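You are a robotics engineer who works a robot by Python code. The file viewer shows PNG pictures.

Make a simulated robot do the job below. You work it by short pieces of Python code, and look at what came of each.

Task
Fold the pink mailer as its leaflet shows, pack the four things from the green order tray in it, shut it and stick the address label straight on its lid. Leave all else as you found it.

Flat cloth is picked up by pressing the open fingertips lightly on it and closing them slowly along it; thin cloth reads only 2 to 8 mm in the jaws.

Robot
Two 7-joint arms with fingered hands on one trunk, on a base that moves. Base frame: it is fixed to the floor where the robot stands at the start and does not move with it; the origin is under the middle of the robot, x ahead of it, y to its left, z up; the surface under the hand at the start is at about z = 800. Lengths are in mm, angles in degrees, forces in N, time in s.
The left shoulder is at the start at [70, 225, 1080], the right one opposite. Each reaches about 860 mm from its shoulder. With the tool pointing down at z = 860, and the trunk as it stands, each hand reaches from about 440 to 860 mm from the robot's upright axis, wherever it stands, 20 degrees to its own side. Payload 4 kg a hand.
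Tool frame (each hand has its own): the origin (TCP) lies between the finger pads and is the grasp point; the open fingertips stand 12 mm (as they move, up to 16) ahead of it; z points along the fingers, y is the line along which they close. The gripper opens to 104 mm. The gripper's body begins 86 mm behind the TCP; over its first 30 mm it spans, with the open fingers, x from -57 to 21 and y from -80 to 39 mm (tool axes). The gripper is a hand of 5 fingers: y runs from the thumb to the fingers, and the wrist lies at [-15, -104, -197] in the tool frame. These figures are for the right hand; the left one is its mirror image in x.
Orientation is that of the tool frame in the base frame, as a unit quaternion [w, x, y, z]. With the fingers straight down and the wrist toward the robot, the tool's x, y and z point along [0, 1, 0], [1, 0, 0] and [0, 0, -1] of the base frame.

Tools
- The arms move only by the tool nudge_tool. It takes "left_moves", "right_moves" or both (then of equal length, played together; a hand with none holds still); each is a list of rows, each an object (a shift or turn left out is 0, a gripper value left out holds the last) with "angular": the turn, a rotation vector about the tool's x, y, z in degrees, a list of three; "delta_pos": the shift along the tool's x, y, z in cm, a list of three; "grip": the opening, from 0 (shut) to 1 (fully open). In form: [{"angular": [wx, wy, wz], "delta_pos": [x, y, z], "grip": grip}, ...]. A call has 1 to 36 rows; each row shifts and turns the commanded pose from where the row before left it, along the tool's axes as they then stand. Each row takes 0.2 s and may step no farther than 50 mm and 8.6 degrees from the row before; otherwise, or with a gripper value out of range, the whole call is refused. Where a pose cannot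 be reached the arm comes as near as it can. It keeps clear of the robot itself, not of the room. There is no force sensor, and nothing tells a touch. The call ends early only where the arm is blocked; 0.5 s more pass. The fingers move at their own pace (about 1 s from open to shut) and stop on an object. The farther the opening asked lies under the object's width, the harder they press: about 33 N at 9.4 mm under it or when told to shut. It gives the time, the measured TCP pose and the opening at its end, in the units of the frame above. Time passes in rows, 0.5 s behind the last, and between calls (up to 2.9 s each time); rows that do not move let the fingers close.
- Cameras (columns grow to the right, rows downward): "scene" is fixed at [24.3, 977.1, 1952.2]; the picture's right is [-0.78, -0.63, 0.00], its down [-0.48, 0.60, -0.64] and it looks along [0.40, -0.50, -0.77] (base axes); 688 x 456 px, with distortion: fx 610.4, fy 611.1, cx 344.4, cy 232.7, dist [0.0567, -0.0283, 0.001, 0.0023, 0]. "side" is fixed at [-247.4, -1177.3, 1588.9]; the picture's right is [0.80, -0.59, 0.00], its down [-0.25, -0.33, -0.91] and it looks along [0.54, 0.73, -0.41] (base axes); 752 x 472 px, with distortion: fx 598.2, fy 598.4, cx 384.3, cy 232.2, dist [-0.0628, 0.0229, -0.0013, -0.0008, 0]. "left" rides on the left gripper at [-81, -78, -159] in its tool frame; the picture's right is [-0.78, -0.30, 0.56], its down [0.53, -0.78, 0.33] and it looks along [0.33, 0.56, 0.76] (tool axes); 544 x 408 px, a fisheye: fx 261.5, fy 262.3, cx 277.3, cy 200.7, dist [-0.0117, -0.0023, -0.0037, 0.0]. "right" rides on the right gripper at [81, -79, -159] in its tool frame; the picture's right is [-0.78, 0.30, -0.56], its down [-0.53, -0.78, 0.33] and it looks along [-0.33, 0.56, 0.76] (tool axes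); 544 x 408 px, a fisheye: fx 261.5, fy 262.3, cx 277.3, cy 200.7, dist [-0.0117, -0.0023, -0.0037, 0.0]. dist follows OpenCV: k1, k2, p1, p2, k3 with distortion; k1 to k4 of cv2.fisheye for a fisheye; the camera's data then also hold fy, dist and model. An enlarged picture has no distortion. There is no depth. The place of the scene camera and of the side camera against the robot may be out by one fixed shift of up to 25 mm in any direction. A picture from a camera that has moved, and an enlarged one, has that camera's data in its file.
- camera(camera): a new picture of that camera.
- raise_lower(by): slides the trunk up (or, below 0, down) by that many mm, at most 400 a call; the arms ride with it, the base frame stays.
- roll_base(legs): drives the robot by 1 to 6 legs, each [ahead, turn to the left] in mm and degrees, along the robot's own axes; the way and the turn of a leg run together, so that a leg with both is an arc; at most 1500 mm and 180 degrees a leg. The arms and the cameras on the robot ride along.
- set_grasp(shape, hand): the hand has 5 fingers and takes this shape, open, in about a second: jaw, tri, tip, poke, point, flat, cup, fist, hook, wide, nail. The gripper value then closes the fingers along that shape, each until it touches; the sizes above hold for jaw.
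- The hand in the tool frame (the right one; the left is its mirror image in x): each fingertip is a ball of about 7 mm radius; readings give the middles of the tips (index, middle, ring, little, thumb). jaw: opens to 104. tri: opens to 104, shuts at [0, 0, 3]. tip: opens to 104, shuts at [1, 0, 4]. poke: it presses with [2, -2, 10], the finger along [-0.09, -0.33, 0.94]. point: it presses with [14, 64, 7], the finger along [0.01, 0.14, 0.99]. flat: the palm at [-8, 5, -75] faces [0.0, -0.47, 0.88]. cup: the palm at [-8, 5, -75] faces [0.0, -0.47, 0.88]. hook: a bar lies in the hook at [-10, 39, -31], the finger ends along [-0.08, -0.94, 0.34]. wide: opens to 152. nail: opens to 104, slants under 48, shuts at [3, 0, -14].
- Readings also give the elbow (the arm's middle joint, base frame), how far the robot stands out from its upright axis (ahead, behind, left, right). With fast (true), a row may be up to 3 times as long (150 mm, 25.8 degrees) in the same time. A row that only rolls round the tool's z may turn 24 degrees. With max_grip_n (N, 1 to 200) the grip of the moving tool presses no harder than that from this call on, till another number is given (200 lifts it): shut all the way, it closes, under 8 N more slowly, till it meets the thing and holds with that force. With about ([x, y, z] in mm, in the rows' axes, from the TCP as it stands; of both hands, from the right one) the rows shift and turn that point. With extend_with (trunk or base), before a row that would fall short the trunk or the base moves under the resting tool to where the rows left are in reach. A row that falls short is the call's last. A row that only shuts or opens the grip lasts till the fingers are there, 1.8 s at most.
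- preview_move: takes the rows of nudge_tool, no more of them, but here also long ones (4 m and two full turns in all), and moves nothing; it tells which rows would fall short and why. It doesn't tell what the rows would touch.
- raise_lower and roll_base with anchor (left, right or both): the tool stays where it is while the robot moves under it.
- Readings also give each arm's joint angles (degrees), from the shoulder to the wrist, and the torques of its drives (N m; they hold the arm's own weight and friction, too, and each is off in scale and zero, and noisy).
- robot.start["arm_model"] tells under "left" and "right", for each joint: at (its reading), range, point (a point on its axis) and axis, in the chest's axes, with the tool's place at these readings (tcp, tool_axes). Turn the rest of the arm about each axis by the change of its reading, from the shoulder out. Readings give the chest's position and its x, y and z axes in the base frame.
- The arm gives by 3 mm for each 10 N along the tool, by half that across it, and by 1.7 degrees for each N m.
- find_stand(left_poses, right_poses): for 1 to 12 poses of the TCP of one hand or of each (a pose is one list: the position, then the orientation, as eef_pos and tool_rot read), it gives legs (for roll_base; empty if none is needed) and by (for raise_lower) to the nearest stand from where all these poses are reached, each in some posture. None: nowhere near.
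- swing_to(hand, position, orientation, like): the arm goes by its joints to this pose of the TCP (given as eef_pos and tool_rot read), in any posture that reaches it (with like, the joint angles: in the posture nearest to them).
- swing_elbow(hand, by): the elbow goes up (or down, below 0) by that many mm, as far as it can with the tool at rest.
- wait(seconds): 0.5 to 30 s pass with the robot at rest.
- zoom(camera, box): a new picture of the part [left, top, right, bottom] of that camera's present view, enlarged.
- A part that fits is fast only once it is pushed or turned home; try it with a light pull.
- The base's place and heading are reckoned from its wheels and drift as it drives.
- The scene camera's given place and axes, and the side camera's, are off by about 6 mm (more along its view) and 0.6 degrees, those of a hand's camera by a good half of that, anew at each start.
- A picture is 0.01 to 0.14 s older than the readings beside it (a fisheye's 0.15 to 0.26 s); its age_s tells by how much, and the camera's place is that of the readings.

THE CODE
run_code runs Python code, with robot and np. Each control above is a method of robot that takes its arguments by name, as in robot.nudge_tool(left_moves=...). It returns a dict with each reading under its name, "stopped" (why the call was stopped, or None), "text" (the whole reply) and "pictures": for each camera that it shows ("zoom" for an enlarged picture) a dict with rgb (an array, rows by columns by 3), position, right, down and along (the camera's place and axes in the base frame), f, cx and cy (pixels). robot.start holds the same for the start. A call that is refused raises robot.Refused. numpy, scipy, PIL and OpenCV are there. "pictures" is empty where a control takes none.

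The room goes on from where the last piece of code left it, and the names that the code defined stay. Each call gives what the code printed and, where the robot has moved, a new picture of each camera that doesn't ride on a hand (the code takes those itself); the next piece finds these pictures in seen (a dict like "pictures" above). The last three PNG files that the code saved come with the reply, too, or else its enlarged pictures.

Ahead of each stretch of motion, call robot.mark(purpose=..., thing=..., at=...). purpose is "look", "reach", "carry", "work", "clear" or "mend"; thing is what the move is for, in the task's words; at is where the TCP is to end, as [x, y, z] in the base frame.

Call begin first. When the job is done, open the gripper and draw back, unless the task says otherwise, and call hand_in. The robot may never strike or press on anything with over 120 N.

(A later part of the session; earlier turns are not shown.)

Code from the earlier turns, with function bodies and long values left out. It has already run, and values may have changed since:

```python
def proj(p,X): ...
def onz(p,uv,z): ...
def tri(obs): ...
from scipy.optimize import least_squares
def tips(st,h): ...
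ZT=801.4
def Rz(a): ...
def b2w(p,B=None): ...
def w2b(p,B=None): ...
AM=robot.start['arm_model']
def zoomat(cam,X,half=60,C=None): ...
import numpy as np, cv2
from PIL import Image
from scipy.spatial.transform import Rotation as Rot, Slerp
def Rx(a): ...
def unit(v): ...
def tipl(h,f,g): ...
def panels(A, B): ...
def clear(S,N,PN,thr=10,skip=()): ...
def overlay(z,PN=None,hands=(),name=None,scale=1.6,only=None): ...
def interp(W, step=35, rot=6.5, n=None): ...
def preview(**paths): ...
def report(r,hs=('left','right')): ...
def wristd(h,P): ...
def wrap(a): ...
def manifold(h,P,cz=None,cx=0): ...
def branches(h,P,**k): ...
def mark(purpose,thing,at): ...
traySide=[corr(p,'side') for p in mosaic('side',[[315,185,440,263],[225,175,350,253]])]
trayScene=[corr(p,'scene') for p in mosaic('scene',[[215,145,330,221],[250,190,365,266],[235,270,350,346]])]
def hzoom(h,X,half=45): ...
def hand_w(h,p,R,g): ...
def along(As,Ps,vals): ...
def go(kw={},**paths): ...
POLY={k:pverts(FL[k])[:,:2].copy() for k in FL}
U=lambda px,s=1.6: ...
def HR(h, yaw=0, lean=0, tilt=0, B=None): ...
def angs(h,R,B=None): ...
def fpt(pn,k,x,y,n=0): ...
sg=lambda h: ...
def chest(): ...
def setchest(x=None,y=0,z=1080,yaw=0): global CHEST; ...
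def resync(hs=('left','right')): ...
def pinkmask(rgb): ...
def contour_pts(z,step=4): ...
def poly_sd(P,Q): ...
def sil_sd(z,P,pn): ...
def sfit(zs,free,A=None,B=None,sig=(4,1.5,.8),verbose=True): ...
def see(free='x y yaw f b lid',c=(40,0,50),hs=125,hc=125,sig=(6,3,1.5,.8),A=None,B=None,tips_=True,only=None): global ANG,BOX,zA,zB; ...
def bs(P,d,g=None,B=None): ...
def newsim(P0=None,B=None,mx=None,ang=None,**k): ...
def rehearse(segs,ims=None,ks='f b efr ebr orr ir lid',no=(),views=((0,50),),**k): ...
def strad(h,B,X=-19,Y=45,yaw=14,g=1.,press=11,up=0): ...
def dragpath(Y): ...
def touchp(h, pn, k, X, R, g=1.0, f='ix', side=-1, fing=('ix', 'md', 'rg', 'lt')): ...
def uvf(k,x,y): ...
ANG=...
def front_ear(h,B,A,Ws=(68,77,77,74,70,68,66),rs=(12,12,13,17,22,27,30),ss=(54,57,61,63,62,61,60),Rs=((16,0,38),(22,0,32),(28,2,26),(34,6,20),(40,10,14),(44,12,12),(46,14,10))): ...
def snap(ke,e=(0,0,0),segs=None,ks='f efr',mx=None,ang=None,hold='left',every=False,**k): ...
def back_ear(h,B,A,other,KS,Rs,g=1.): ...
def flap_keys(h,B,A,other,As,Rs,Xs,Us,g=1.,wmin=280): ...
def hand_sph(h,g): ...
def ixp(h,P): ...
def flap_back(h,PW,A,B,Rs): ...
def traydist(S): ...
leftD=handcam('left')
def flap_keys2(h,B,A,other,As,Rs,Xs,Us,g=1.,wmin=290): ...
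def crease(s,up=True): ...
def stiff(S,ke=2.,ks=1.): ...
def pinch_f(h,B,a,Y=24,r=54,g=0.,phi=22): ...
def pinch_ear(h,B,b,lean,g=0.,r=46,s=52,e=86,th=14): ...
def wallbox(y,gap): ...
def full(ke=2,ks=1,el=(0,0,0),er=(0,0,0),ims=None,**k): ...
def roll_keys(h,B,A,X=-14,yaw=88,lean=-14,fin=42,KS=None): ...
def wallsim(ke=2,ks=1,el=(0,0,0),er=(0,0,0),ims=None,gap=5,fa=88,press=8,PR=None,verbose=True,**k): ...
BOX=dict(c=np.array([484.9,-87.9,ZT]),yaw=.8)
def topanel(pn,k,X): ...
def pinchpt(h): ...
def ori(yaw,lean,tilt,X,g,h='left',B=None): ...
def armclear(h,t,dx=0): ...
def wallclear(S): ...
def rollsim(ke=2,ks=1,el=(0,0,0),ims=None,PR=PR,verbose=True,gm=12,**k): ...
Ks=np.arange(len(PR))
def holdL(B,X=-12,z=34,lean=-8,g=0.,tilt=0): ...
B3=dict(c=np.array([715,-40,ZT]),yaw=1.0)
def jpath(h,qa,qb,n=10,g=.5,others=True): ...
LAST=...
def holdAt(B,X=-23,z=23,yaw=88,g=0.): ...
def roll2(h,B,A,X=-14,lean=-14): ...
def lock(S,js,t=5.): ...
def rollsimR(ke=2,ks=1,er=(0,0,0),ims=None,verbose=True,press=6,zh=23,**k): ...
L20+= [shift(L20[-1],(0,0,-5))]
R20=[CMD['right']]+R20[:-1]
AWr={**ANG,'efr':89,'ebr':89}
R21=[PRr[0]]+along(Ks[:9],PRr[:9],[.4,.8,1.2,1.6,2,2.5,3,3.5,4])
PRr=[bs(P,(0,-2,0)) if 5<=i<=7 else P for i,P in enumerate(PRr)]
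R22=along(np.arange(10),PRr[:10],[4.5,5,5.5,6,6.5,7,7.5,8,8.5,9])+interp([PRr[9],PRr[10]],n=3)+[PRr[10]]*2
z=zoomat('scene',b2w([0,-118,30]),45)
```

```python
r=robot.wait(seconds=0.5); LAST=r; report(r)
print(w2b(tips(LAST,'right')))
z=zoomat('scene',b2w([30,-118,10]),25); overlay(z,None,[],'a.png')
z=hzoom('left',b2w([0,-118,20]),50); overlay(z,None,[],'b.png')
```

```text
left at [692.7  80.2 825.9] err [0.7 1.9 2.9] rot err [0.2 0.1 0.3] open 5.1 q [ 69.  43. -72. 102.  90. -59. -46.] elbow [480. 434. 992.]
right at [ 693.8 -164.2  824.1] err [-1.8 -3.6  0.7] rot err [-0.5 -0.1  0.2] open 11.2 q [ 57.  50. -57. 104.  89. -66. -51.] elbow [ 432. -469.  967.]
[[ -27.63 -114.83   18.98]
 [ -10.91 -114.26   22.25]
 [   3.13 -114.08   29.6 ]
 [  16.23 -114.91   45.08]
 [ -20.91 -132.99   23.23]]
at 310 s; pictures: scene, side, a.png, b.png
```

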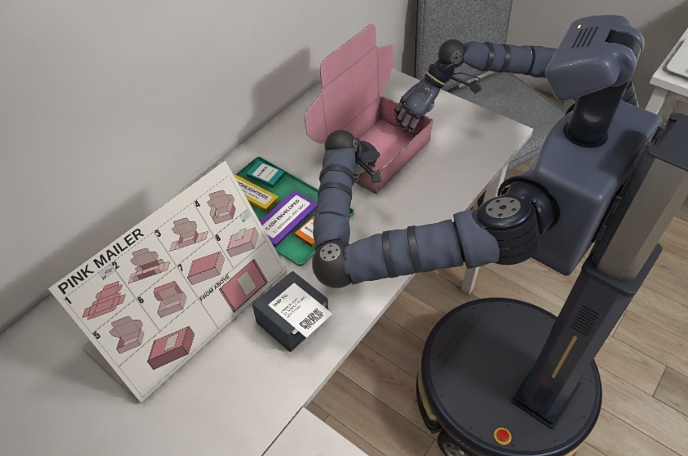

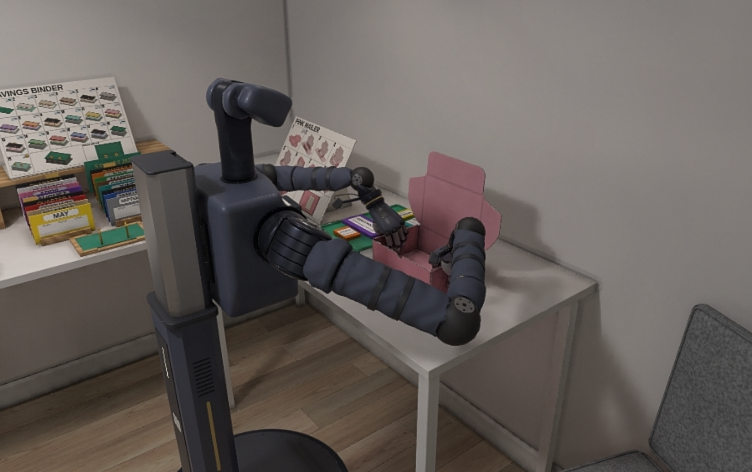

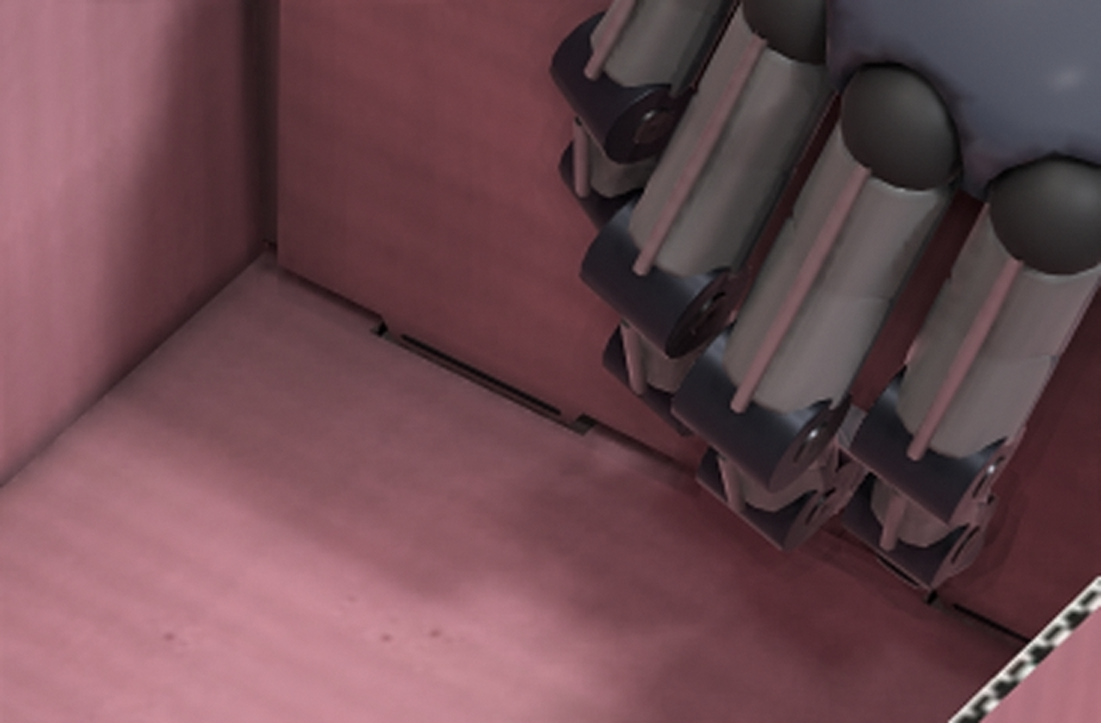

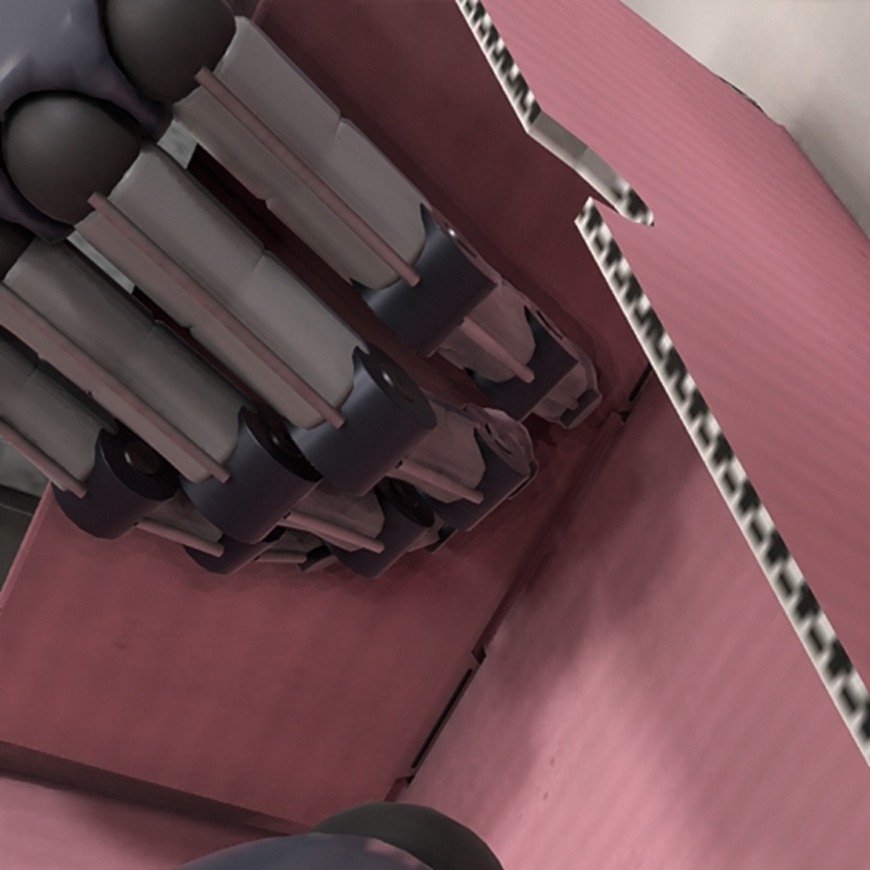

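```python
zS=zoomat('side',[790,270,815],60); overlay(zS,None,[],'a.png')
zC=zoomat('scene',[800,270,815],75); overlay(zC,None,[],'b.png')
for nm in ('trayScene','traySide'):
    z=globals()[nm]; print(nm,z['rgb'].shape,z['f'],z['position'])
overlay(trayScene,None,[],'c.png')
```

```text
Traceback (most recent call last):
  File "code192", line 4, in <module>
    z=globals()[nm]; print(nm,z['rgb'].shape,z['f'],z['position'])
                              ~^^^^^^^
TypeError: list indices must be integers or slices, not str
at 310 s; pictures: a.png, b.png
```

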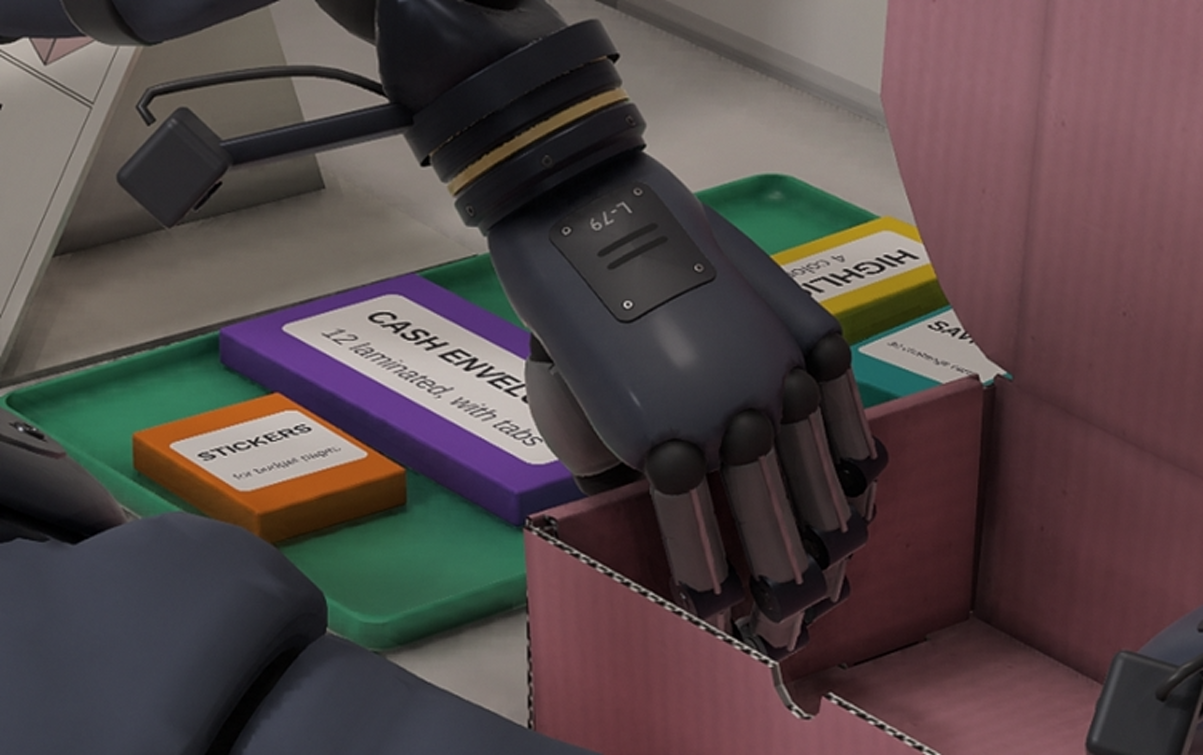

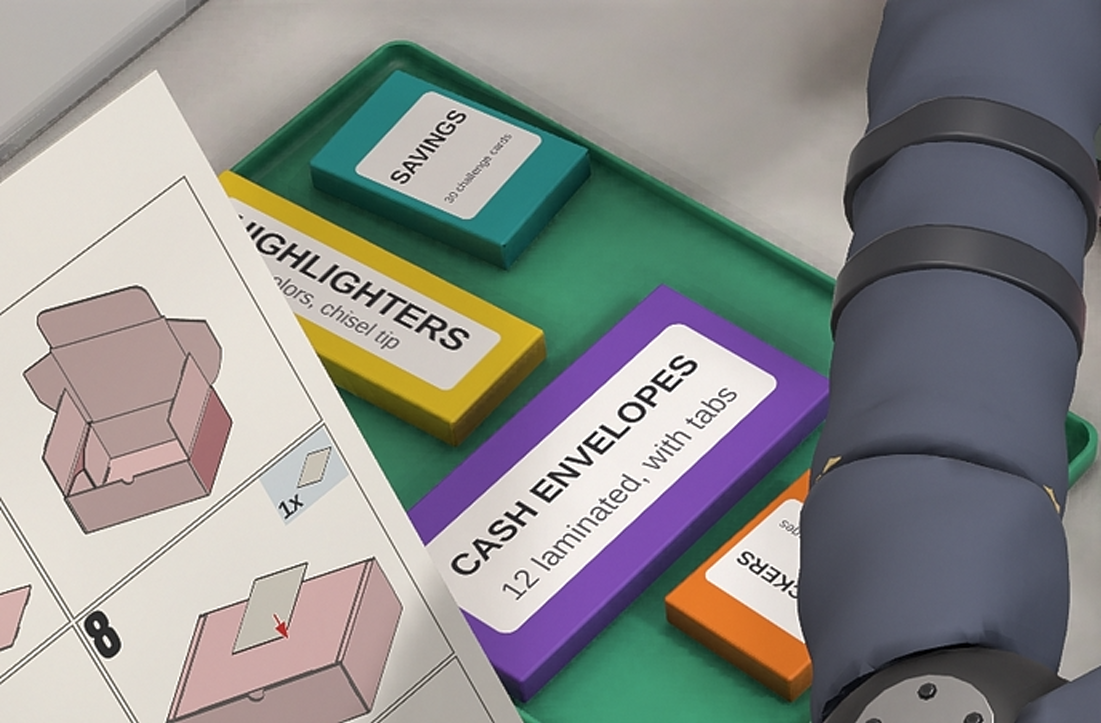

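```python
OBS={'orange':[(zS,(-1,1,1),(134,433)),(zS,(1,1,1),(280,393)),(zS,(1,-1,1),(406,469)),(zS,(-1,-1,1),(259,516)),(zS,(-1,1,0),(134,468)),(zS,(1,-1,0),(406,506)),(zC,(1,1,1),(665,597)),(zC,(-1,1,1),(791,680)),(zC,(1,1,0),(667,620)),(zC,(-1,1,0),(793,702))],
'purple':[(zS,(-1,1,1),(219,329)),(zS,(1,1,1),(415,273)),(zS,(-1,-1,1),(518,493)),(zS,(-1,1,0),(220,365)),(zS,(-1,-1,0),(518,526)),(zC,(1,-1,1),(663,283)),(zC,(-1,1,1),(523,681)),(zC,(-1,1,0),(524,703))],
'yellow':[(zS,(1,1,1),(884,215)),(zC,(1,-1,1),(227,170)),(zC,(-1,-1,1),(545,325)),(zC,(-1,1,1),(454,423)),(zC,(-1,-1,0),(546,352)),(zC,(-1,1,0),(456,446))],
'teal':[(zC,(1,-1,1),(397,69)),(zC,(-1,-1,1),(591,148)),(zC,(-1,1,1),(504,247)),(zC,(1,1,1),(310,164)),(zC,(-1,-1,0),(591,172)),(zC,(-1,1,0),(507,270)),(zC,(1,1,0),(313,187))]}
IT0={'orange':[675,285,0,58,78,20],'purple':[752,295,0,80,170,20],'yellow':[880,290,0,140,52,22],'teal':[895,218,0,80,55,22]}
def corner(v_,s_,zb): return np.r_[v_[:2],zb]+Rz(v_[2])@[s_[0]*v_[3]/2,s_[1]*v_[4]/2,s_[2]*v_[5]]
def fitems(x):
    out=[]
    for i,k in enumerate(IT0):
        for z,s_,px in OBS[k]:
            X=corner(x[1+6*i:7+6*i],s_,x[0]); out+=list((proj(z,X)[0]-U(px))*np.linalg.norm(X-z['position'])/z['f'])
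    return np.array(out)
s_=least_squares(fitems,np.r_[805,np.concatenate(list(IT0.values()))].astype(float)); ZB=s_.x[0]
IT={k:s_.x[1+6*i:7+6*i] for i,k in enumerate(IT0)}; print(ZB,np.abs(s_.fun).max(),s_.fun.std())
for k,v_ in IT.items(): print(k,v_.round(1))
def drawitems(z,name,items=None,scale=1.6,hands=()):
    overlay(z,None,list(hands),name,scale=scale); im=np.array(Image.open(name).convert('RGB'))
    for k,v_ in (items or IT).items():
        zb=v_[6] if len(v_)>6 else ZB
        C_=[corner(v_,(a,b,c),zb) for c in (0,1) for a,b in ((-1,-1),(1,-1),(1,1),(-1,1))]; uv=(proj(z,np.array(C_))+.5)*scale-.5
        for a,b in [(0,1),(1,2),(2,3),(3,0),(4,5),(5,6),(6,7),(7,4),(0,4),(1,5),(2,6),(3,7)]: cv2.line(im,tuple(int(round(x*16)) for x in uv[a]),tuple(int(round(x*16)) for x in uv[b]),(0,255,255),1,cv2.LINE_AA,4)
    Image.fromarray(im).save(name)
drawitems(zS,'a.png'); drawitems(zC,'b.png')
print([onz(zC,U(p),ZT+15).round() for p in [(400,40),(1098,428),(215,172)]],[onz(zS,U(p),ZT+15).round() for p in [(378,622),(0,395),(785,176)]])
```

```text
806.0607490535493 0.8345986805566901 0.3120953680672691
orange [671.  287.2  -0.8  55.1  74.1  11.9]
purple [753.6 298.5   1.5  79.2 164.2  12. ]
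yellow [881.  292.8   5.9 142.3  52.5  12.9]
teal [897.2 218.4   9.3  84.1  55.9  11.9]
[array([954., 185., 816.]), array([634., 175., 816.]), array([959., 276., 816.])] [array([631., 167., 816.]), array([627., 379., 816.]), array([948., 381., 816.])]
at 310 s; pictures: a.png, b.png
```

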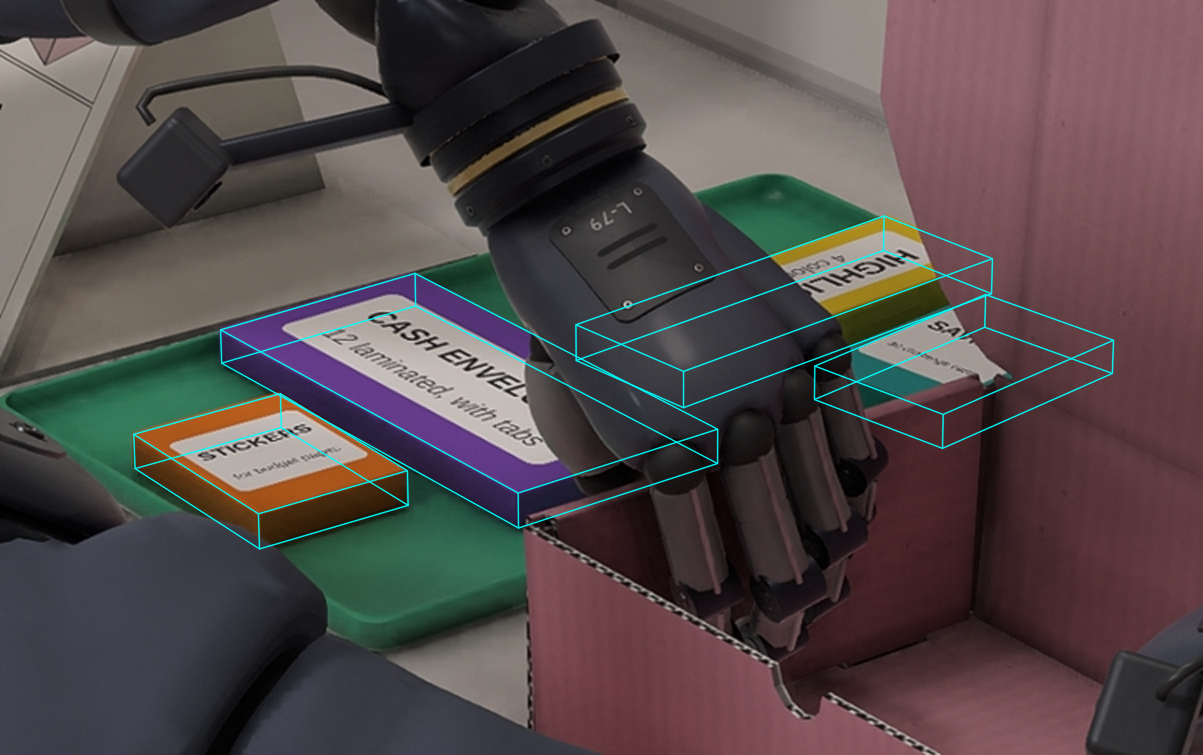

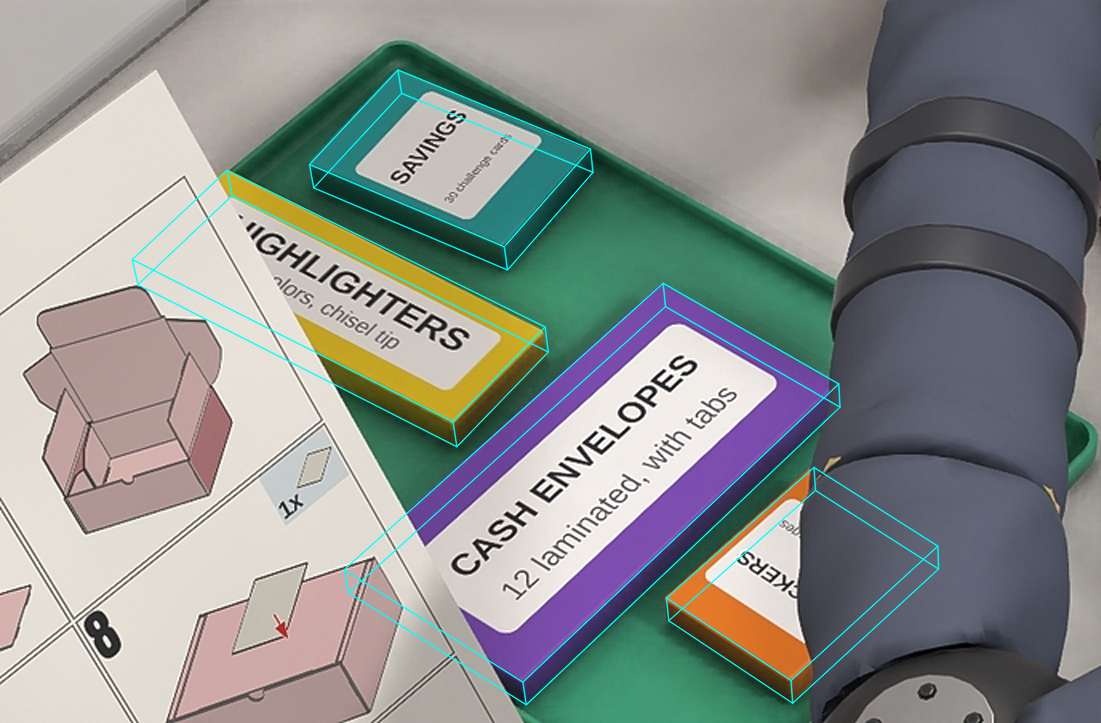

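```python
zT=zoomat('scene',[915,215,812],32); drawitems(zT,'a.png')
print(type(traySide),len(traySide),type(trayScene),len(trayScene),[type(x) for x in traySide])
try:
    drawitems(leftD,'b.png',scale=2)
except Exception as e: print(e)
try:
    overlay(traySide[-1],None,[],'c.png')
except Exception as e: print(e)
```

```text
<class 'list'> 2 <class 'list'> 3 [<class 'dict'>, <class 'dict'>]
at 310 s; pictures: a.png, b.png, c.png
```

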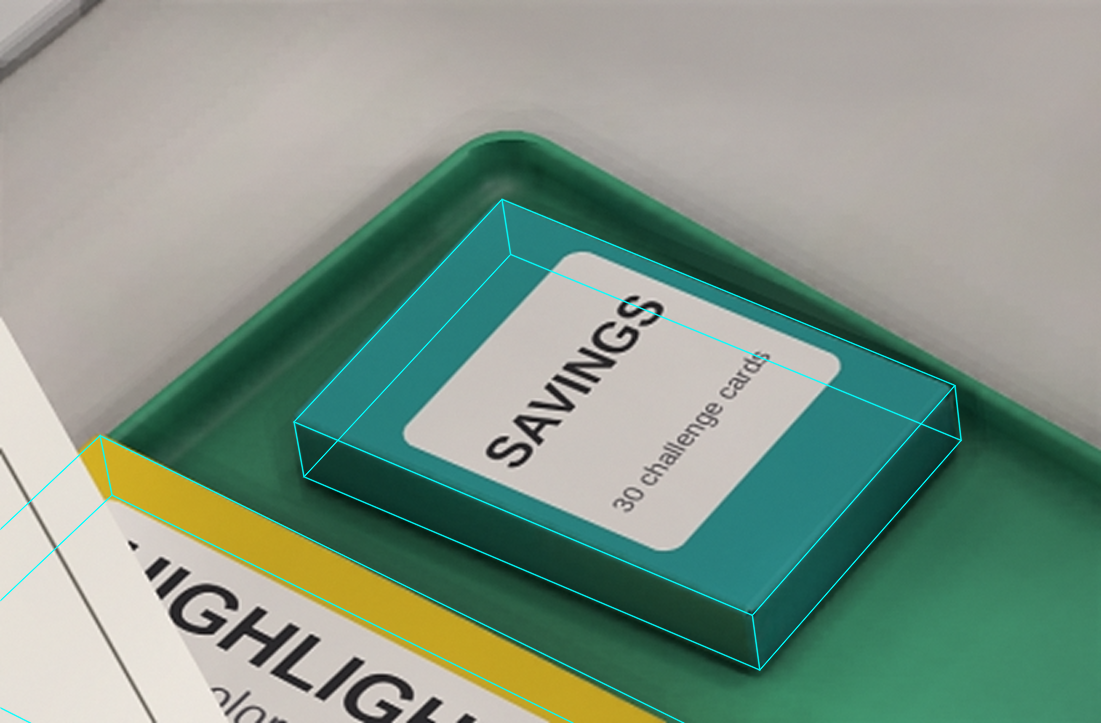

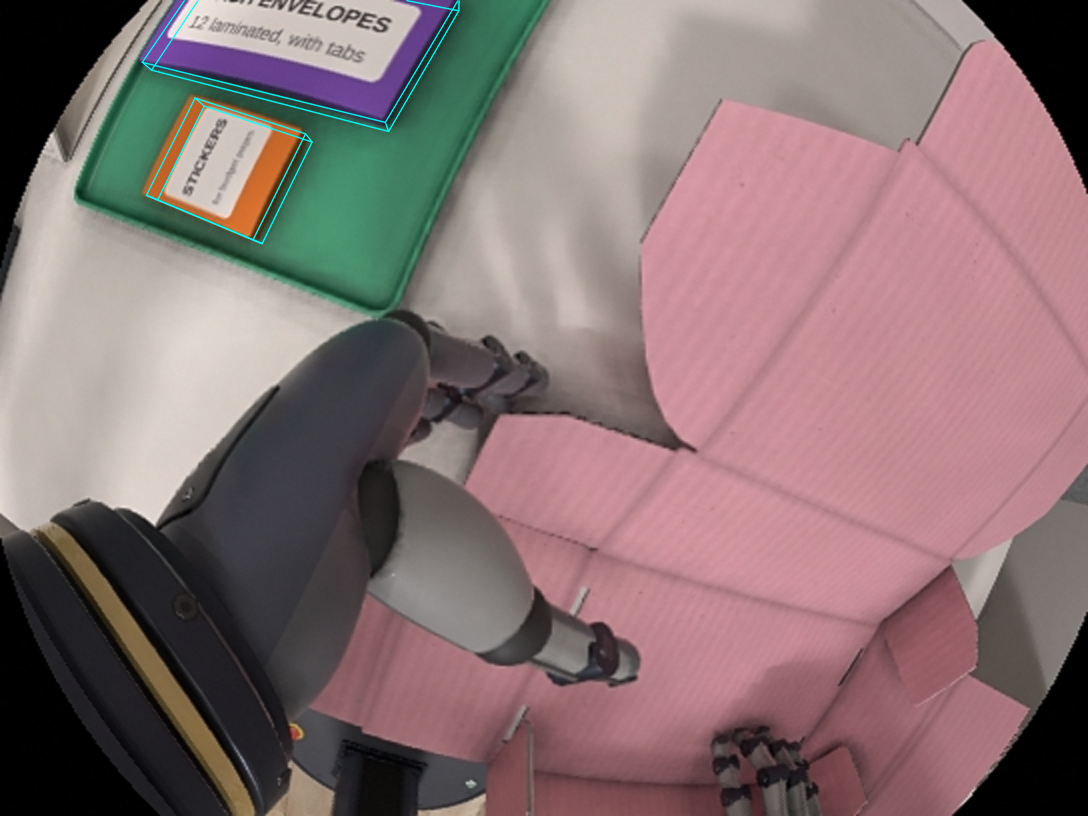

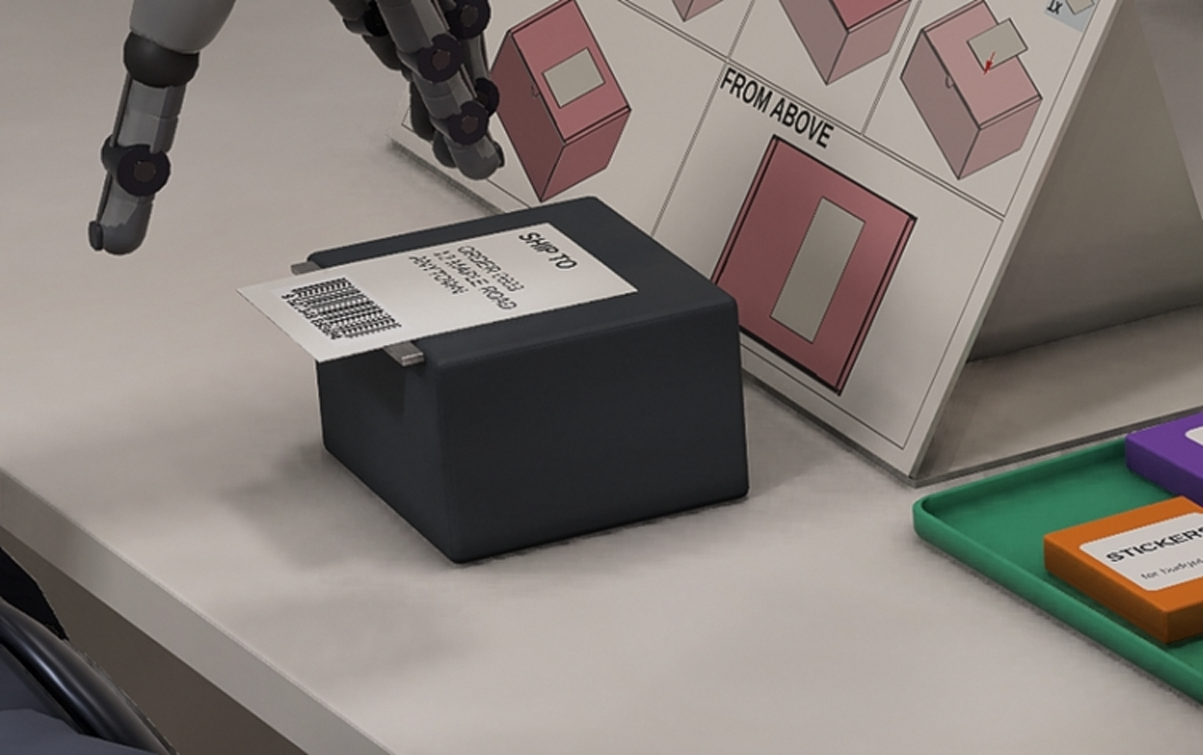

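```python
for zr in (812,815):
    print(zr,'far',[onz(zT,U(p),zr).round(1)[:2] for p in [(130,436),(450,172)]],'right',[onz(zT,U(p),zr).round(1)[:2] for p in [(560,167),(1090,472)]])
print('floor junction far',[onz(zT,U(p),ZB).round(1)[:2] for p in [(170,468),(440,240)]])
print([corner(IT['teal'],(a,b,1),ZB).round() for a,b in ((1,1),(1,-1),(-1,-1),(-1,1))])
print([corner(IT['yellow'],(a,b,1),ZB).round() for a,b in ((1,1),(1,-1),(-1,-1),(-1,1))])
print(tri([(zS,U((378,622))),(zC,U((1098,428)))]), tri([(zS,U((785,176))),(traySide[0],(0,0))]) if False else '')
B0_=dict(c=np.zeros(3),yaw=0)
def gp(k,yaw,lean=0,off=(0,0),g=.9,dz=0,h='left'):
    v_=IT[k]; R=Rz(v_[2])@HR(h,yaw,lean,0,B0_); X=np.r_[v_[:2],ZB+8.3+dz]+Rz(v_[2])@[off[0],off[1],0]
    return (X-R@[sg(h)*2.5,0,3.6],R,g)
for k,yaw,lean in [('orange',90,0),('orange',90,-15),('purple',0,0),('teal',0,0),('teal',90,0),('teal',90,-20),('teal',-90,15),('yellow',-90,0),('yellow',-90,15),('yellow',-90,25),('yellow',90,0)]:
    P=gp(k,yaw,lean); print(k,yaw,lean,(P[0]+P[1]@[15,-104.4,-197.2]).round(),int(wristd('left',P)),branches('left',P))
```

```text
812 far [array([956.2, 267. ]), array([958.4, 194.3])] right [array([945.7, 182.7]), array([835.6, 180.9])]
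815 far [array([953.8, 268.9]), array([956. , 196.3])] right [array([943.3, 184.8]), array([833.4, 183. ])]
floor junction far [array([951.3, 264.4]), array([953.8, 202.3])]
[array([934., 253., 818.]), array([943., 198., 818.]), array([860., 184., 818.]), array([851., 239., 818.])]
[array([949., 326., 819.]), array([954., 274., 819.]), array([813., 259., 819.]), array([807., 312., 819.])]
(array([635.34, 172.9 , 813.45]), array([0.4, 0.4])) 
orange 90 0 [ 685.  391. 1015.] 479 neg m45 q[ 77  64 -83  91 119 -70 -72] el[ 400  512 1045] ; pos m48 q[ 86  64 -97  91 -56  67 105] el[ 403  512 1068]
orange 90 -15 [ 632.  392. 1012.] 431 neg m55 q[ 60  71 -66 103 109 -60 -74] el[ 354  530 1026] ; pos m60 q[ 75  72 -84 103 -66  55 103] el[ 358  532 1051]
purple 0 0 [ 649.  308. 1015.] 421 neg m56 q[ 80  62 -90 105  54 -59  55] el[ 412  506 1053] ; pos m40 q[  91   62 -103  105 -124   55 -121] el[ 417  504 1079]
teal 0 0 [ 792.  214. 1015.] 555 neg m55 q[ 84  32 -92  67  58 -59  55] el[ 532  379 1052] ; pos m46 q[  89   31 -101   67 -117   55 -122] el[ 534  377 1073]
teal 90 0 [ 893.  323. 1015.] 662 unreachable
teal 90 -20 [ 824.  312. 1007.] 594 neg m56 q[ 77  33 -75  51 106 -58 -79] el[ 522  386 1019] ; pos m57 q[ 82  34 -88  51 -63  53  99] el[ 525  389 1041]
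teal -90 15 [ 851.  105. 1005.] 626 neg m26 q[  90    3 -117   32   76  -89  135] el[ 571  222 1072] ; pos m26 q[  90    3 -117   32 -104   89  -45] el[ 571  222 1072]
yellow -90 0 [ 879.  188. 1015.] 643 unreachable
yellow -90 15 [ 828.  182. 1005.] 593 neg m29 q[  94   18 -118   52   72  -86  138] el[ 559  311 1094] ; pos m29 q[  94   18 -118   52 -108   86  -42] el[ 559  311 1094]
yellow -90 25 [796. 179. 991.] 564 neg m24 q[  88   26 -103   64   53  -90  148] el[ 546  349 1064] ; pos m30 q[  94   24 -116   64 -118   85  -29] el[ 550  339 1093]
yellow 90 0 [ 883.  398. 1015.] 668 unreachable
at 310 s; pictures: none, as the robot has not moved
```

```python
for k in ('lid','wl','tk','b','f','ebl'): print(k,np.round(POLY[k],1).tolist())
for g_ in (0,.3,.55,.8,.9,1): print(g_,[tipl('left',f_,g_).round(1).tolist() for f_ in ('ix','md','rg','lt','th')])
```

```text
lid [[160.0, 114.5], [160.0, -114.5], [319.0, -114.5], [319.0, 114.5]]
wl [[162.0, 114.5], [312.0, 114.5], [289.0, 183.5], [228.0, 183.5], [193.0, 163.5], [176.0, 148.5], [166.0, 133.5]]
tk [[319.0, 110.0], [319.0, -110.0], [371.0, -110.0], [385.0, -103.0], [391.0, -90.0], [391.0, 90.0], [385.0, 103.0], [371.0, 110.0]]
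b [[81.0, 122.5], [81.0, -122.5], [160.0, -122.5], [160.0, 122.5]]
f [[-81.0, -122.5], [-81.0, 122.5], [-159.5, 122.5], [-159.5, -122.5]]
ebl [[85.0, 122.5], [157.0, 122.5], [154.0, 174.5], [142.0, 200.0], [89.0, 200.0], [85.0, 195.5]]
0 [[-6.0, 7.0, 4.0], [11, 7, 4], [27, 8, 0], [42, 10, -12], [0, -8, 3]]
0.3 [[-6.0, 22.3, 3.8], [11.0, 22.6, 4.0], [27.3, 23.6, 0.0], [42.3, 24.1, -14.1], [-0.0, -23.6, 2.7]]
0.55 [[-6.0, 35.1, 3.7], [11.0, 35.6, 4.0], [27.6, 36.6, 0.0], [42.6, 35.8, -15.8], [-0.0, -36.6, 2.4]]
0.8 [[-6.0, 47.8, 3.6], [11.0, 48.6, 4.0], [27.8, 49.6, 0.0], [42.8, 47.6, -17.6], [-0.0, -49.6, 2.2]]
0.9 [[-6.0, 52.9, 3.6], [11.0, 53.8, 4.0], [27.9, 54.8, 0.0], [42.9, 52.3, -18.3], [-0.0, -54.8, 2.1]]
1 [[-6.0, 58.0, 3.5], [11, 59, 4], [28, 60, 0], [43, 57, -19], [0, -60, 2]]
at 310 s; pictures: none, as the robot has not moved
```

```python
B4=dict(c=np.array([714,-88,ZT]),yaw=1.0)
AL={**ANG,'f':87,'b':85,'lid':0,'ol':90,'orr':90,'il':180,'ir':180,'efl':90,'efr':90,'ebl':90,'ebr':90,'wl':0,'wr':0,'tk':0}
def wingP(h,B,lid,w,psi,phi=20,s=105,d=44,g=0.,A=None,n=0):
    # psi: hand's turn outward from the side approach; phi: fingers pitched down
    pn=panels({**(A or AL),'lid':lid,'w'+h[0]:w},B); X=fpt(pn,'w'+h[0],160+s,sg(h)*(114.5+d),n)
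    R=HR(h,-psi,90-phi,0,B); return (X-R@[0,-1.5,3.5],R,g)
def tuckP(B,lid,t,tilt,r=28,Y=10,g=0.,yaw=0,A=None):
    pn=panels({**(A or AL),'lid':lid,'tk':t},B); X=fpt(pn,'tk',319+r,Y); R=HR('left',yaw,0,tilt,B); return (X-R@[0,-1.5,3.5],R,g)
setchest(170,0,1080)
for h in ('left','right'):
    for lid,w,psi in ((0,0,10),(0,40,60),(0,92,70),(38,92,70)):
        P=wingP(h,B4,lid,w,psi); print(h,lid,w,psi,w2b(P[0]+P[1]@[15*sg(h),-104.4,-197.2],B4).round(),int(wristd(h,P)),branches(h,P))
for t,tl in ((0,0),(30,50),(60,80),(110,85)):
    P=tuckP(B4,0,t,tl); print('tuck',t,tl,w2b(P[0]+P[1]@[15,-104.4,-197.2],B4).round(),int(wristd('left',P)),branches('left',P))
setchest()
```

```text
left 0 0 10 [-38. 331. 239.] 432 neg m73 q[ 69  50 -69 102  56 -25  99] el[ 455  464 1004] ; pos m43 q[  53   43  -46  102 -121   37  -95] el[450 438 940]
left 0 40 60 [-150.  156.  242.] 360 neg m26 q[ 35   5 -36 119 -27 -89 115] el[440 241 818] ; pos m16 q[ 27  -7 -27 119 147  82 -78] el[406 176 798]
left 0 92 70 [-164.   83.  243.] 388 neg m20 q[ 120    4 -127  113   46  -94 -149] el[ 530  235 1237] ; pos m20 q[ 120    4 -127  113 -134   94   31] el[ 530  235 1237]
left 38 92 70 [-223.   83.  199.] 351 neg m18 q[ 23  -4 -48 121 -52 -97 120] el[381 185 784] ; pos m18 q[ 23  -4 -48 121 128  97 -60] el[381 185 784]
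right 0 0 10 [ -38. -331.  239.] 484 neg m67 q[ 42  51 -23  89  97 -47  41] el[ 396 -476  932] ; pos m34 q[  38   40   -8   89  -95   59 -138] el[ 411 -435  890]
right 0 40 60 [-150. -156.  242.] 329 neg m40 q[ 35  46 -30 125   5 -75 130] el[ 390 -455  896] ; pos m-5 q[ 128   50 -145  125 -169   64   16] el[ 424 -470 1205]
right 0 92 70 [-164.  -83.  243.] 317 neg m30 q[ 25   8 -16 128 -23 -85 102] el[ 397 -266  792] ; pos m12 q[ 22 -10  -5 128 152  76 -96] el[ 379 -164  787]
right 38 92 70 [-223.  -83.  199.] 269 neg m33 q[ 11  12 -18 138 -27 -82 107] el[ 322 -285  766] ; pos m13 q[  7  -3 -10 138 151  75 -88] el[ 302 -202  756]
tuck 0 0 [  1.  25. 467.] 586 neg m20 q[109  -3 -84  55  71 -85  59] el[ 550  188 1188] ; pos m20 q[ 109   -3  -84   55 -109   85 -121] el[ 550  188 1188]
tuck 30 50 [-130.   25.  314.] 451 neg m28 q[ 111    5 -106   98   22  -87  106] el[ 550  233 1195] ; pos m20 q[ 128   -3 -124   98 -143   77  -56] el[ 504  189 1275]
tuck 60 80 [-137.   25.  188.] 454 neg m29 q[ 66   6 -80  97 -50 -84  83] el[542 240 947] ; pos m29 q[ 66   6 -80  97 130  84 -97] el[542 240 947]
tuck 110 85 [-134.   25.  146.] 465 neg m29 q[ 62   6 -83  94 -59 -84  88] el[534 241 929] ; pos m29 q[ 62   6 -83  94 121  84 -92] el[534 241 929]
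at 310 s; pictures: none, as the robot has not moved
```

```python
def best(h,P,zmin=880):
    M_=manifold(h,P)
    if M_ is None: return None
    rg=np.array(AM[h]['range']); out=[]; c_,_=chest()
    for q,el in M_:
        for qq in (q,wrap(np.r_[q[:4],q[4]+180,-q[5],q[6]+180])):
            if qq[5]>0 or el[2]<zmin or sg(h)*(el[1]-c_[1])<200 or qq[1]>88 or el[2]>c_[2]+130: continue
            out.append((int(np.delete(np.minimum(qq-rg[:,0],rg[:,1]-qq),3).min()),qq.round().astype(int).tolist(),el.round().astype(int).tolist()))
    return max(out) if out else None
for cx,cz in ((170,1080),(60,1080),(60,1200),(0,1150)):
  for phi in (20,45,65):
    setchest(cx,-40,cz); print('==',cx,cz,phi)
    for h in ('left','right'):
        print('  ',h,[ (int(wristd(h,P)),best(h,P)) for P in [wingP(h,B4,lid,w,psi,phi) for lid,w,psi in ((0,0,10),(0,92,68),(38,92,68))]])
setchest()
```

```text
== 170 1080 20
   left [(436, (77, [69, 55, -68, 102, 69, -22, 87], [435, 443, 1012])), (361, (13, [113, 18, -120, 119, 34, -98, -158], [538, 271, 1195])), (320, (11, [115, 9, -130, 127, 38, -104, -140], [542, 223, 1208]))]
   right [(470, (72, [44, 50, -29, 93, 92, -42, 49], [405, -513, 937])), (323, (18, [46, 33, -48, 127, -9, -97, 138], [454, -434, 894])), (276, (14, [110, 36, -130, 136, 17, -100, -156], [504, -446, 1163]))]
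== 170 1080 45
   left [(440, (68, [86, 50, -78, 101, 69, -47, 84], [467, 425, 1069])), (402, (7, [101, 22, -94, 110, 47, -106, 165], [547, 292, 1136])), (350, (-1, [113, 18, -113, 121, 57, -100, -173], [537, 269, 1198]))]
   right [(464, (70, [84, 59, -75, 94, 87, -44, 60], [426, -538, 1065])), (365, (15, [98, 40, -92, 118, 42, -99, 155], [502, -463, 1117])), (305, (8, [92, 43, -93, 130, 37, -106, 163], [496, -474, 1089]))]
== 170 1080 65
   left [(457, (54, [102, 42, -92, 96, 71, -60, 81], [494, 390, 1134])), (461, (14, [114, 16, -104, 95, 72, -100, 152], [538, 257, 1205])), (405, (8, [107, 18, -101, 109, 69, -107, 163], [546, 269, 1171]))]
   right [(468, (57, [99, 52, -89, 93, 79, -58, 63], [454, -514, 1115])), (425, (20, [116, 31, -108, 104, 69, -94, 145], [504, -421, 1203])), (362, (15, [114, 35, -109, 118, 66, -98, 156], [501, -438, 1188]))]
== 60 1080 20
   left [(544, (61, [75, 39, -70, 71, 102, -24, 50], [391, 377, 1015])), (458, (28, [50, 7, -43, 96, -23, -87, 130], [392, 212, 880])), (411, (19, [50, 17, -58, 107, -20, -96, 144], [382, 265, 882]))]
   right [(574, (60, [64, 37, -42, 60, 103, -45, 29], [380, -453, 974])), (430, (34, [50, 24, -42, 103, -10, -81, 132], [374, -388, 895])), (379, (29, [46, 33, -51, 115, -11, -86, 143], [343, -432, 891]))]
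== 60 1080 45
   left [(549, (58, [93, 35, -88, 69, 88, -39, 62], [411, 359, 1094])), (500, (20, [98, 17, -93, 85, 42, -92, 151], [448, 263, 1121])), (445, (13, [89, 21, -90, 99, 35, -102, 157], [445, 283, 1077]))]
   right [(571, (63, [86, 40, -75, 61, 98, -46, 39], [394, -464, 1069])), (471, (27, [96, 32, -91, 93, 40, -86, 144], [418, -424, 1110])), (411, (21, [89, 37, -89, 107, 33, -93, 150], [404, -450, 1074]))]
== 60 1080 65
   left [(565, (50, [99, 27, -91, 63, 81, -55, 60], [429, 317, 1127])), (558, (28, [114, 6, -115, 66, 77, -85, 136], [436, 199, 1204])), (500, (23, [111, 12, -112, 85, 71, -90, 149], [438, 233, 1190]))]
   right [(576, (57, [96, 35, -86, 59, 87, -56, 43], [411, -436, 1112])), (529, (32, [113, 21, -112, 76, 70, -83, 130], [423, -365, 1196])), (466, (28, [113, 27, -114, 94, 67, -85, 143], [412, -397, 1190]))]
== 60 1200 20
   left [(566, (55, [58, 33, -58, 63, 109, -22, 27], [379, 349, 1057])), (482, (30, [39, 9, -47, 90, -31, -76, 142], [349, 221, 955])), (450, (30, [27, 9, -46, 98, -41, -76, 142], [290, 221, 913]))]
   right [(595, (54, [54, 31, -36, 51, 110, -42, 10], [371, -426, 1042])), (456, (39, [32, 17, -34, 96, -25, -65, 132], [314, -352, 939])), (421, (38, [19, 18, -32, 105, -32, -64, 134], [251, -355, 906]))]
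== 60 1200 45
   left [(554, (57, [81, 34, -89, 67, 83, -27, 61], [410, 355, 1157])), (504, (22, [75, 16, -82, 83, 19, -92, 148], [441, 259, 1117])), (461, (21, [34, 1, -38, 95, -27, -94, 114], [328, 176, 936]))]
   right [(576, (62, [75, 40, -77, 59, 101, -35, 31], [389, -460, 1137])), (476, (29, [72, 31, -78, 91, 19, -85, 142], [410, -418, 1113])), (429, (29, [27, 7, -24, 103, -22, -86, 101], [298, -297, 917]))]
== 60 1200 65
   left [(561, (50, [89, 28, -95, 65, 72, -44, 66], [431, 321, 1191])), (553, (29, [98, 7, -110, 68, 62, -84, 143], [457, 208, 1239])), (505, (21, [89, 13, -102, 83, 50, -94, 151], [455, 242, 1190]))]
   right [(571, (58, [86, 36, -89, 61, 82, -44, 45], [409, -441, 1179])), (523, (33, [99, 22, -110, 78, 57, -80, 138], [440, -371, 1240])), (471, (26, [90, 29, -104, 92, 47, -88, 146], [429, -406, 1195]))]
== 0 1150 20
   left [(613, (45, [69, 23, -58, 41, 118, -31, 16], [364, 297, 1050])), (523, (30, [52, 7, -49, 78, -23, -73, 142], [337, 211, 958])), (481, (30, [40, 9, -47, 90, -31, -76, 141], [291, 220, 907]))]
   right [(640, (40, [76, 18, -40, 11, 118, -52, -7], [382, -353, 1086])), (499, (39, [46, 17, -38, 85, -18, -65, 132], [311, -348, 939])), (454, (39, [33, 18, -34, 97, -24, -66, 132], [257, -354, 892]))]
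== 0 1150 45
   left [(609, (45, [91, 22, -101, 43, 118, -30, 35], [383, 292, 1151])), (554, (30, [81, 11, -81, 68, 24, -85, 141], [394, 228, 1105])), (504, (22, [76, 16, -83, 83, 21, -92, 149], [383, 259, 1075]))]
   right [(629, (47, [84, 24, -78, 29, 115, -44, 13], [378, -382, 1122])), (529, (35, [80, 25, -78, 76, 25, -79, 135], [373, -387, 1099])), (475, (29, [73, 31, -78, 91, 20, -85, 142], [350, -419, 1066]))]
== 0 1150 65
   left [(619, (37, [96, 14, -105, 37, 100, -43, 43], [394, 246, 1177])), (608, (23, [95, 0, -98, 44, 55, -84, 124], [399, 165, 1174])), (554, (29, [99, 7, -110, 68, 62, -84, 142], [397, 207, 1192]))]
   right [(630, (42, [94, 19, -102, 29, 112, -46, 22], [388, -355, 1167])), (581, (37, [100, 14, -107, 57, 62, -76, 124], [391, -328, 1199])), (523, (34, [99, 22, -110, 78, 58, -80, 138], [380, -371, 1194]))]
at 310 s; pictures: none, as the robot has not moved
```

```python
LEAF=np.r_[tuple(np.linspace([667,403,801],[791,411,1068],60)+[0,d,0] for d in (0,10,20,35,50,80,120))]
LEAF=np.r_[LEAF,np.linspace([791,411,1068],[850,412,801],40)]
def leafd(S): return int((np.linalg.norm(S[:,None,:3]-LEAF[None],axis=2)-S[:,3:4]).min())
def itemd(S,v_):
    zb=v_[6] if len(v_)>6 else ZB
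    q=(S[:,:3]-np.r_[v_[:2],zb+v_[5]/2])@Rz(v_[2]); d=np.abs(q)-v_[3:6]/2
    return (np.linalg.norm(np.maximum(d,0),axis=1)+np.minimum(d.max(1),0)-S[:,3]).min()
def gp(k,yaw,lean=0,tilt=1.2,off=(0,0),g=.9,dz=0):
    v_=IT[k]; R=Rz(v_[2])@HR('left',yaw,lean,0,B0_)@Rx(0); 
    ax=np.cross([0,0,1.],R[:,1]); R=Rot.from_rotvec(-np.radians(tilt)*unit(ax)).as_matrix()@R   # fingers' side up by tilt
    T=np.array([R@tipl('left',f_,g) for f_ in ('ix','md','rg','th')]); mid=R@[0,0,3]
    X=np.r_[v_[:2],0]+Rz(v_[2])@[off[0],off[1],0]-mid; X[2]=ZB+7+dz-T[:,2].min()
    return (X,R,g)
GP={'orange':gp('orange',90,-4,1.0,(-5,0),.88),'teal':gp('teal',0,2,1.2,(-4,-5),.95),'yellow':gp('yellow',-90,8,3,(-30,0),.72),'purple':gp('purple',0,3,1.5,(0,-12),.96)}
order=['orange','teal','yellow','purple']
for i,k in enumerate(order):
    P=GP[k]; S,N=hand_w('left',*P); T=np.array([P[0]+P[1]@tipl('left',f_,P[2]) for f_ in ('ix','md','rg','lt','th')])
    b_=best('left',P); t=(0,0,0,np.array(b_[2],float),P[0]+P[1]@[15,-104.4,-197.2]) if b_ else None
    print(k,P[0].round(1),int(wristd('left',P)),b_,'leaf',leafd(S),{o_:round(itemd(S,IT[o_]),1) for o_ in order[i:]},clear(S,N,panels(AL,B4),60),armclear('left',t) if t else '')
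    print(T.round(1).tolist())
```

```text
orange [665.8 287.3 816.1] 465 (46, [73, 67, -80, 94, 118, -67, -74], [385, 519, 1041]) leaf 44 {'orange': np.float64(6.6), 'teal': np.float64(139.1), 'yellow': np.float64(103.6), 'purple': np.float64(15.0)} ['table:thT 4'] {'leaf': 46, 'wall': 319, 'tray': 134, 'disp': 101, 'tab': 168}
[[659.3, 235.4, 813.1], [676.3, 234.3, 813.8], [692.9, 233.2, 819.0], [706.6, 235.8, 838.1], [666.6, 341.0, 813.1]]
teal [894.  212.9 816.3] 547 (55, [82, 33, -88, 70, 54, -59, 57], [525, 387, 1040]) leaf 147 {'teal': np.float64(1.5), 'yellow': np.float64(10.5), 'purple': np.float64(36.9)} ['wl:cam 2', 'table:thT 4'] {'leaf': 102, 'wall': 211, 'tray': 133, 'disp': 120, 'tab': 167}
[[949.8, 215.9, 814.2], [948.0, 232.8, 813.1], [946.1, 249.8, 816.5], [940.5, 264.7, 834.6], [837.4, 203.5, 813.1]]
yellow [850.7 289.5 817.7] 587 (23, [97, 17, -123, 55, 79, -90, 136], [560, 306, 1107]) leaf 63 {'yellow': np.float64(10.4), 'purple': np.float64(9.0)} ['wl:wrist 35', 'table:thT 4'] {'leaf': 144, 'wall': 176, 'tray': 127, 'disp': 216, 'tab': 161}
[[852.6, 333.7, 817.2], [835.9, 332.8, 814.5], [818.7, 332.0, 816.2], [801.8, 327.9, 830.9], [855.7, 244.5, 813.1]]
purple [753.8 286.7 816.6] 417 (58, [78, 63, -87, 106, 53, -57, 57], [407, 508, 1046]) leaf 59 {'purple': np.float64(8.0)} ['table:thT 4'] {'leaf': 105, 'wall': 347, 'tray': 132, 'disp': 109, 'tab': 166}
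[[810.0, 282.0, 814.9], [810.5, 298.9, 813.5], [811.0, 316.1, 816.7], [807.3, 332.0, 834.5], [696.0, 285.1, 813.1]]
at 310 s; pictures: none, as the robot has not moved
```

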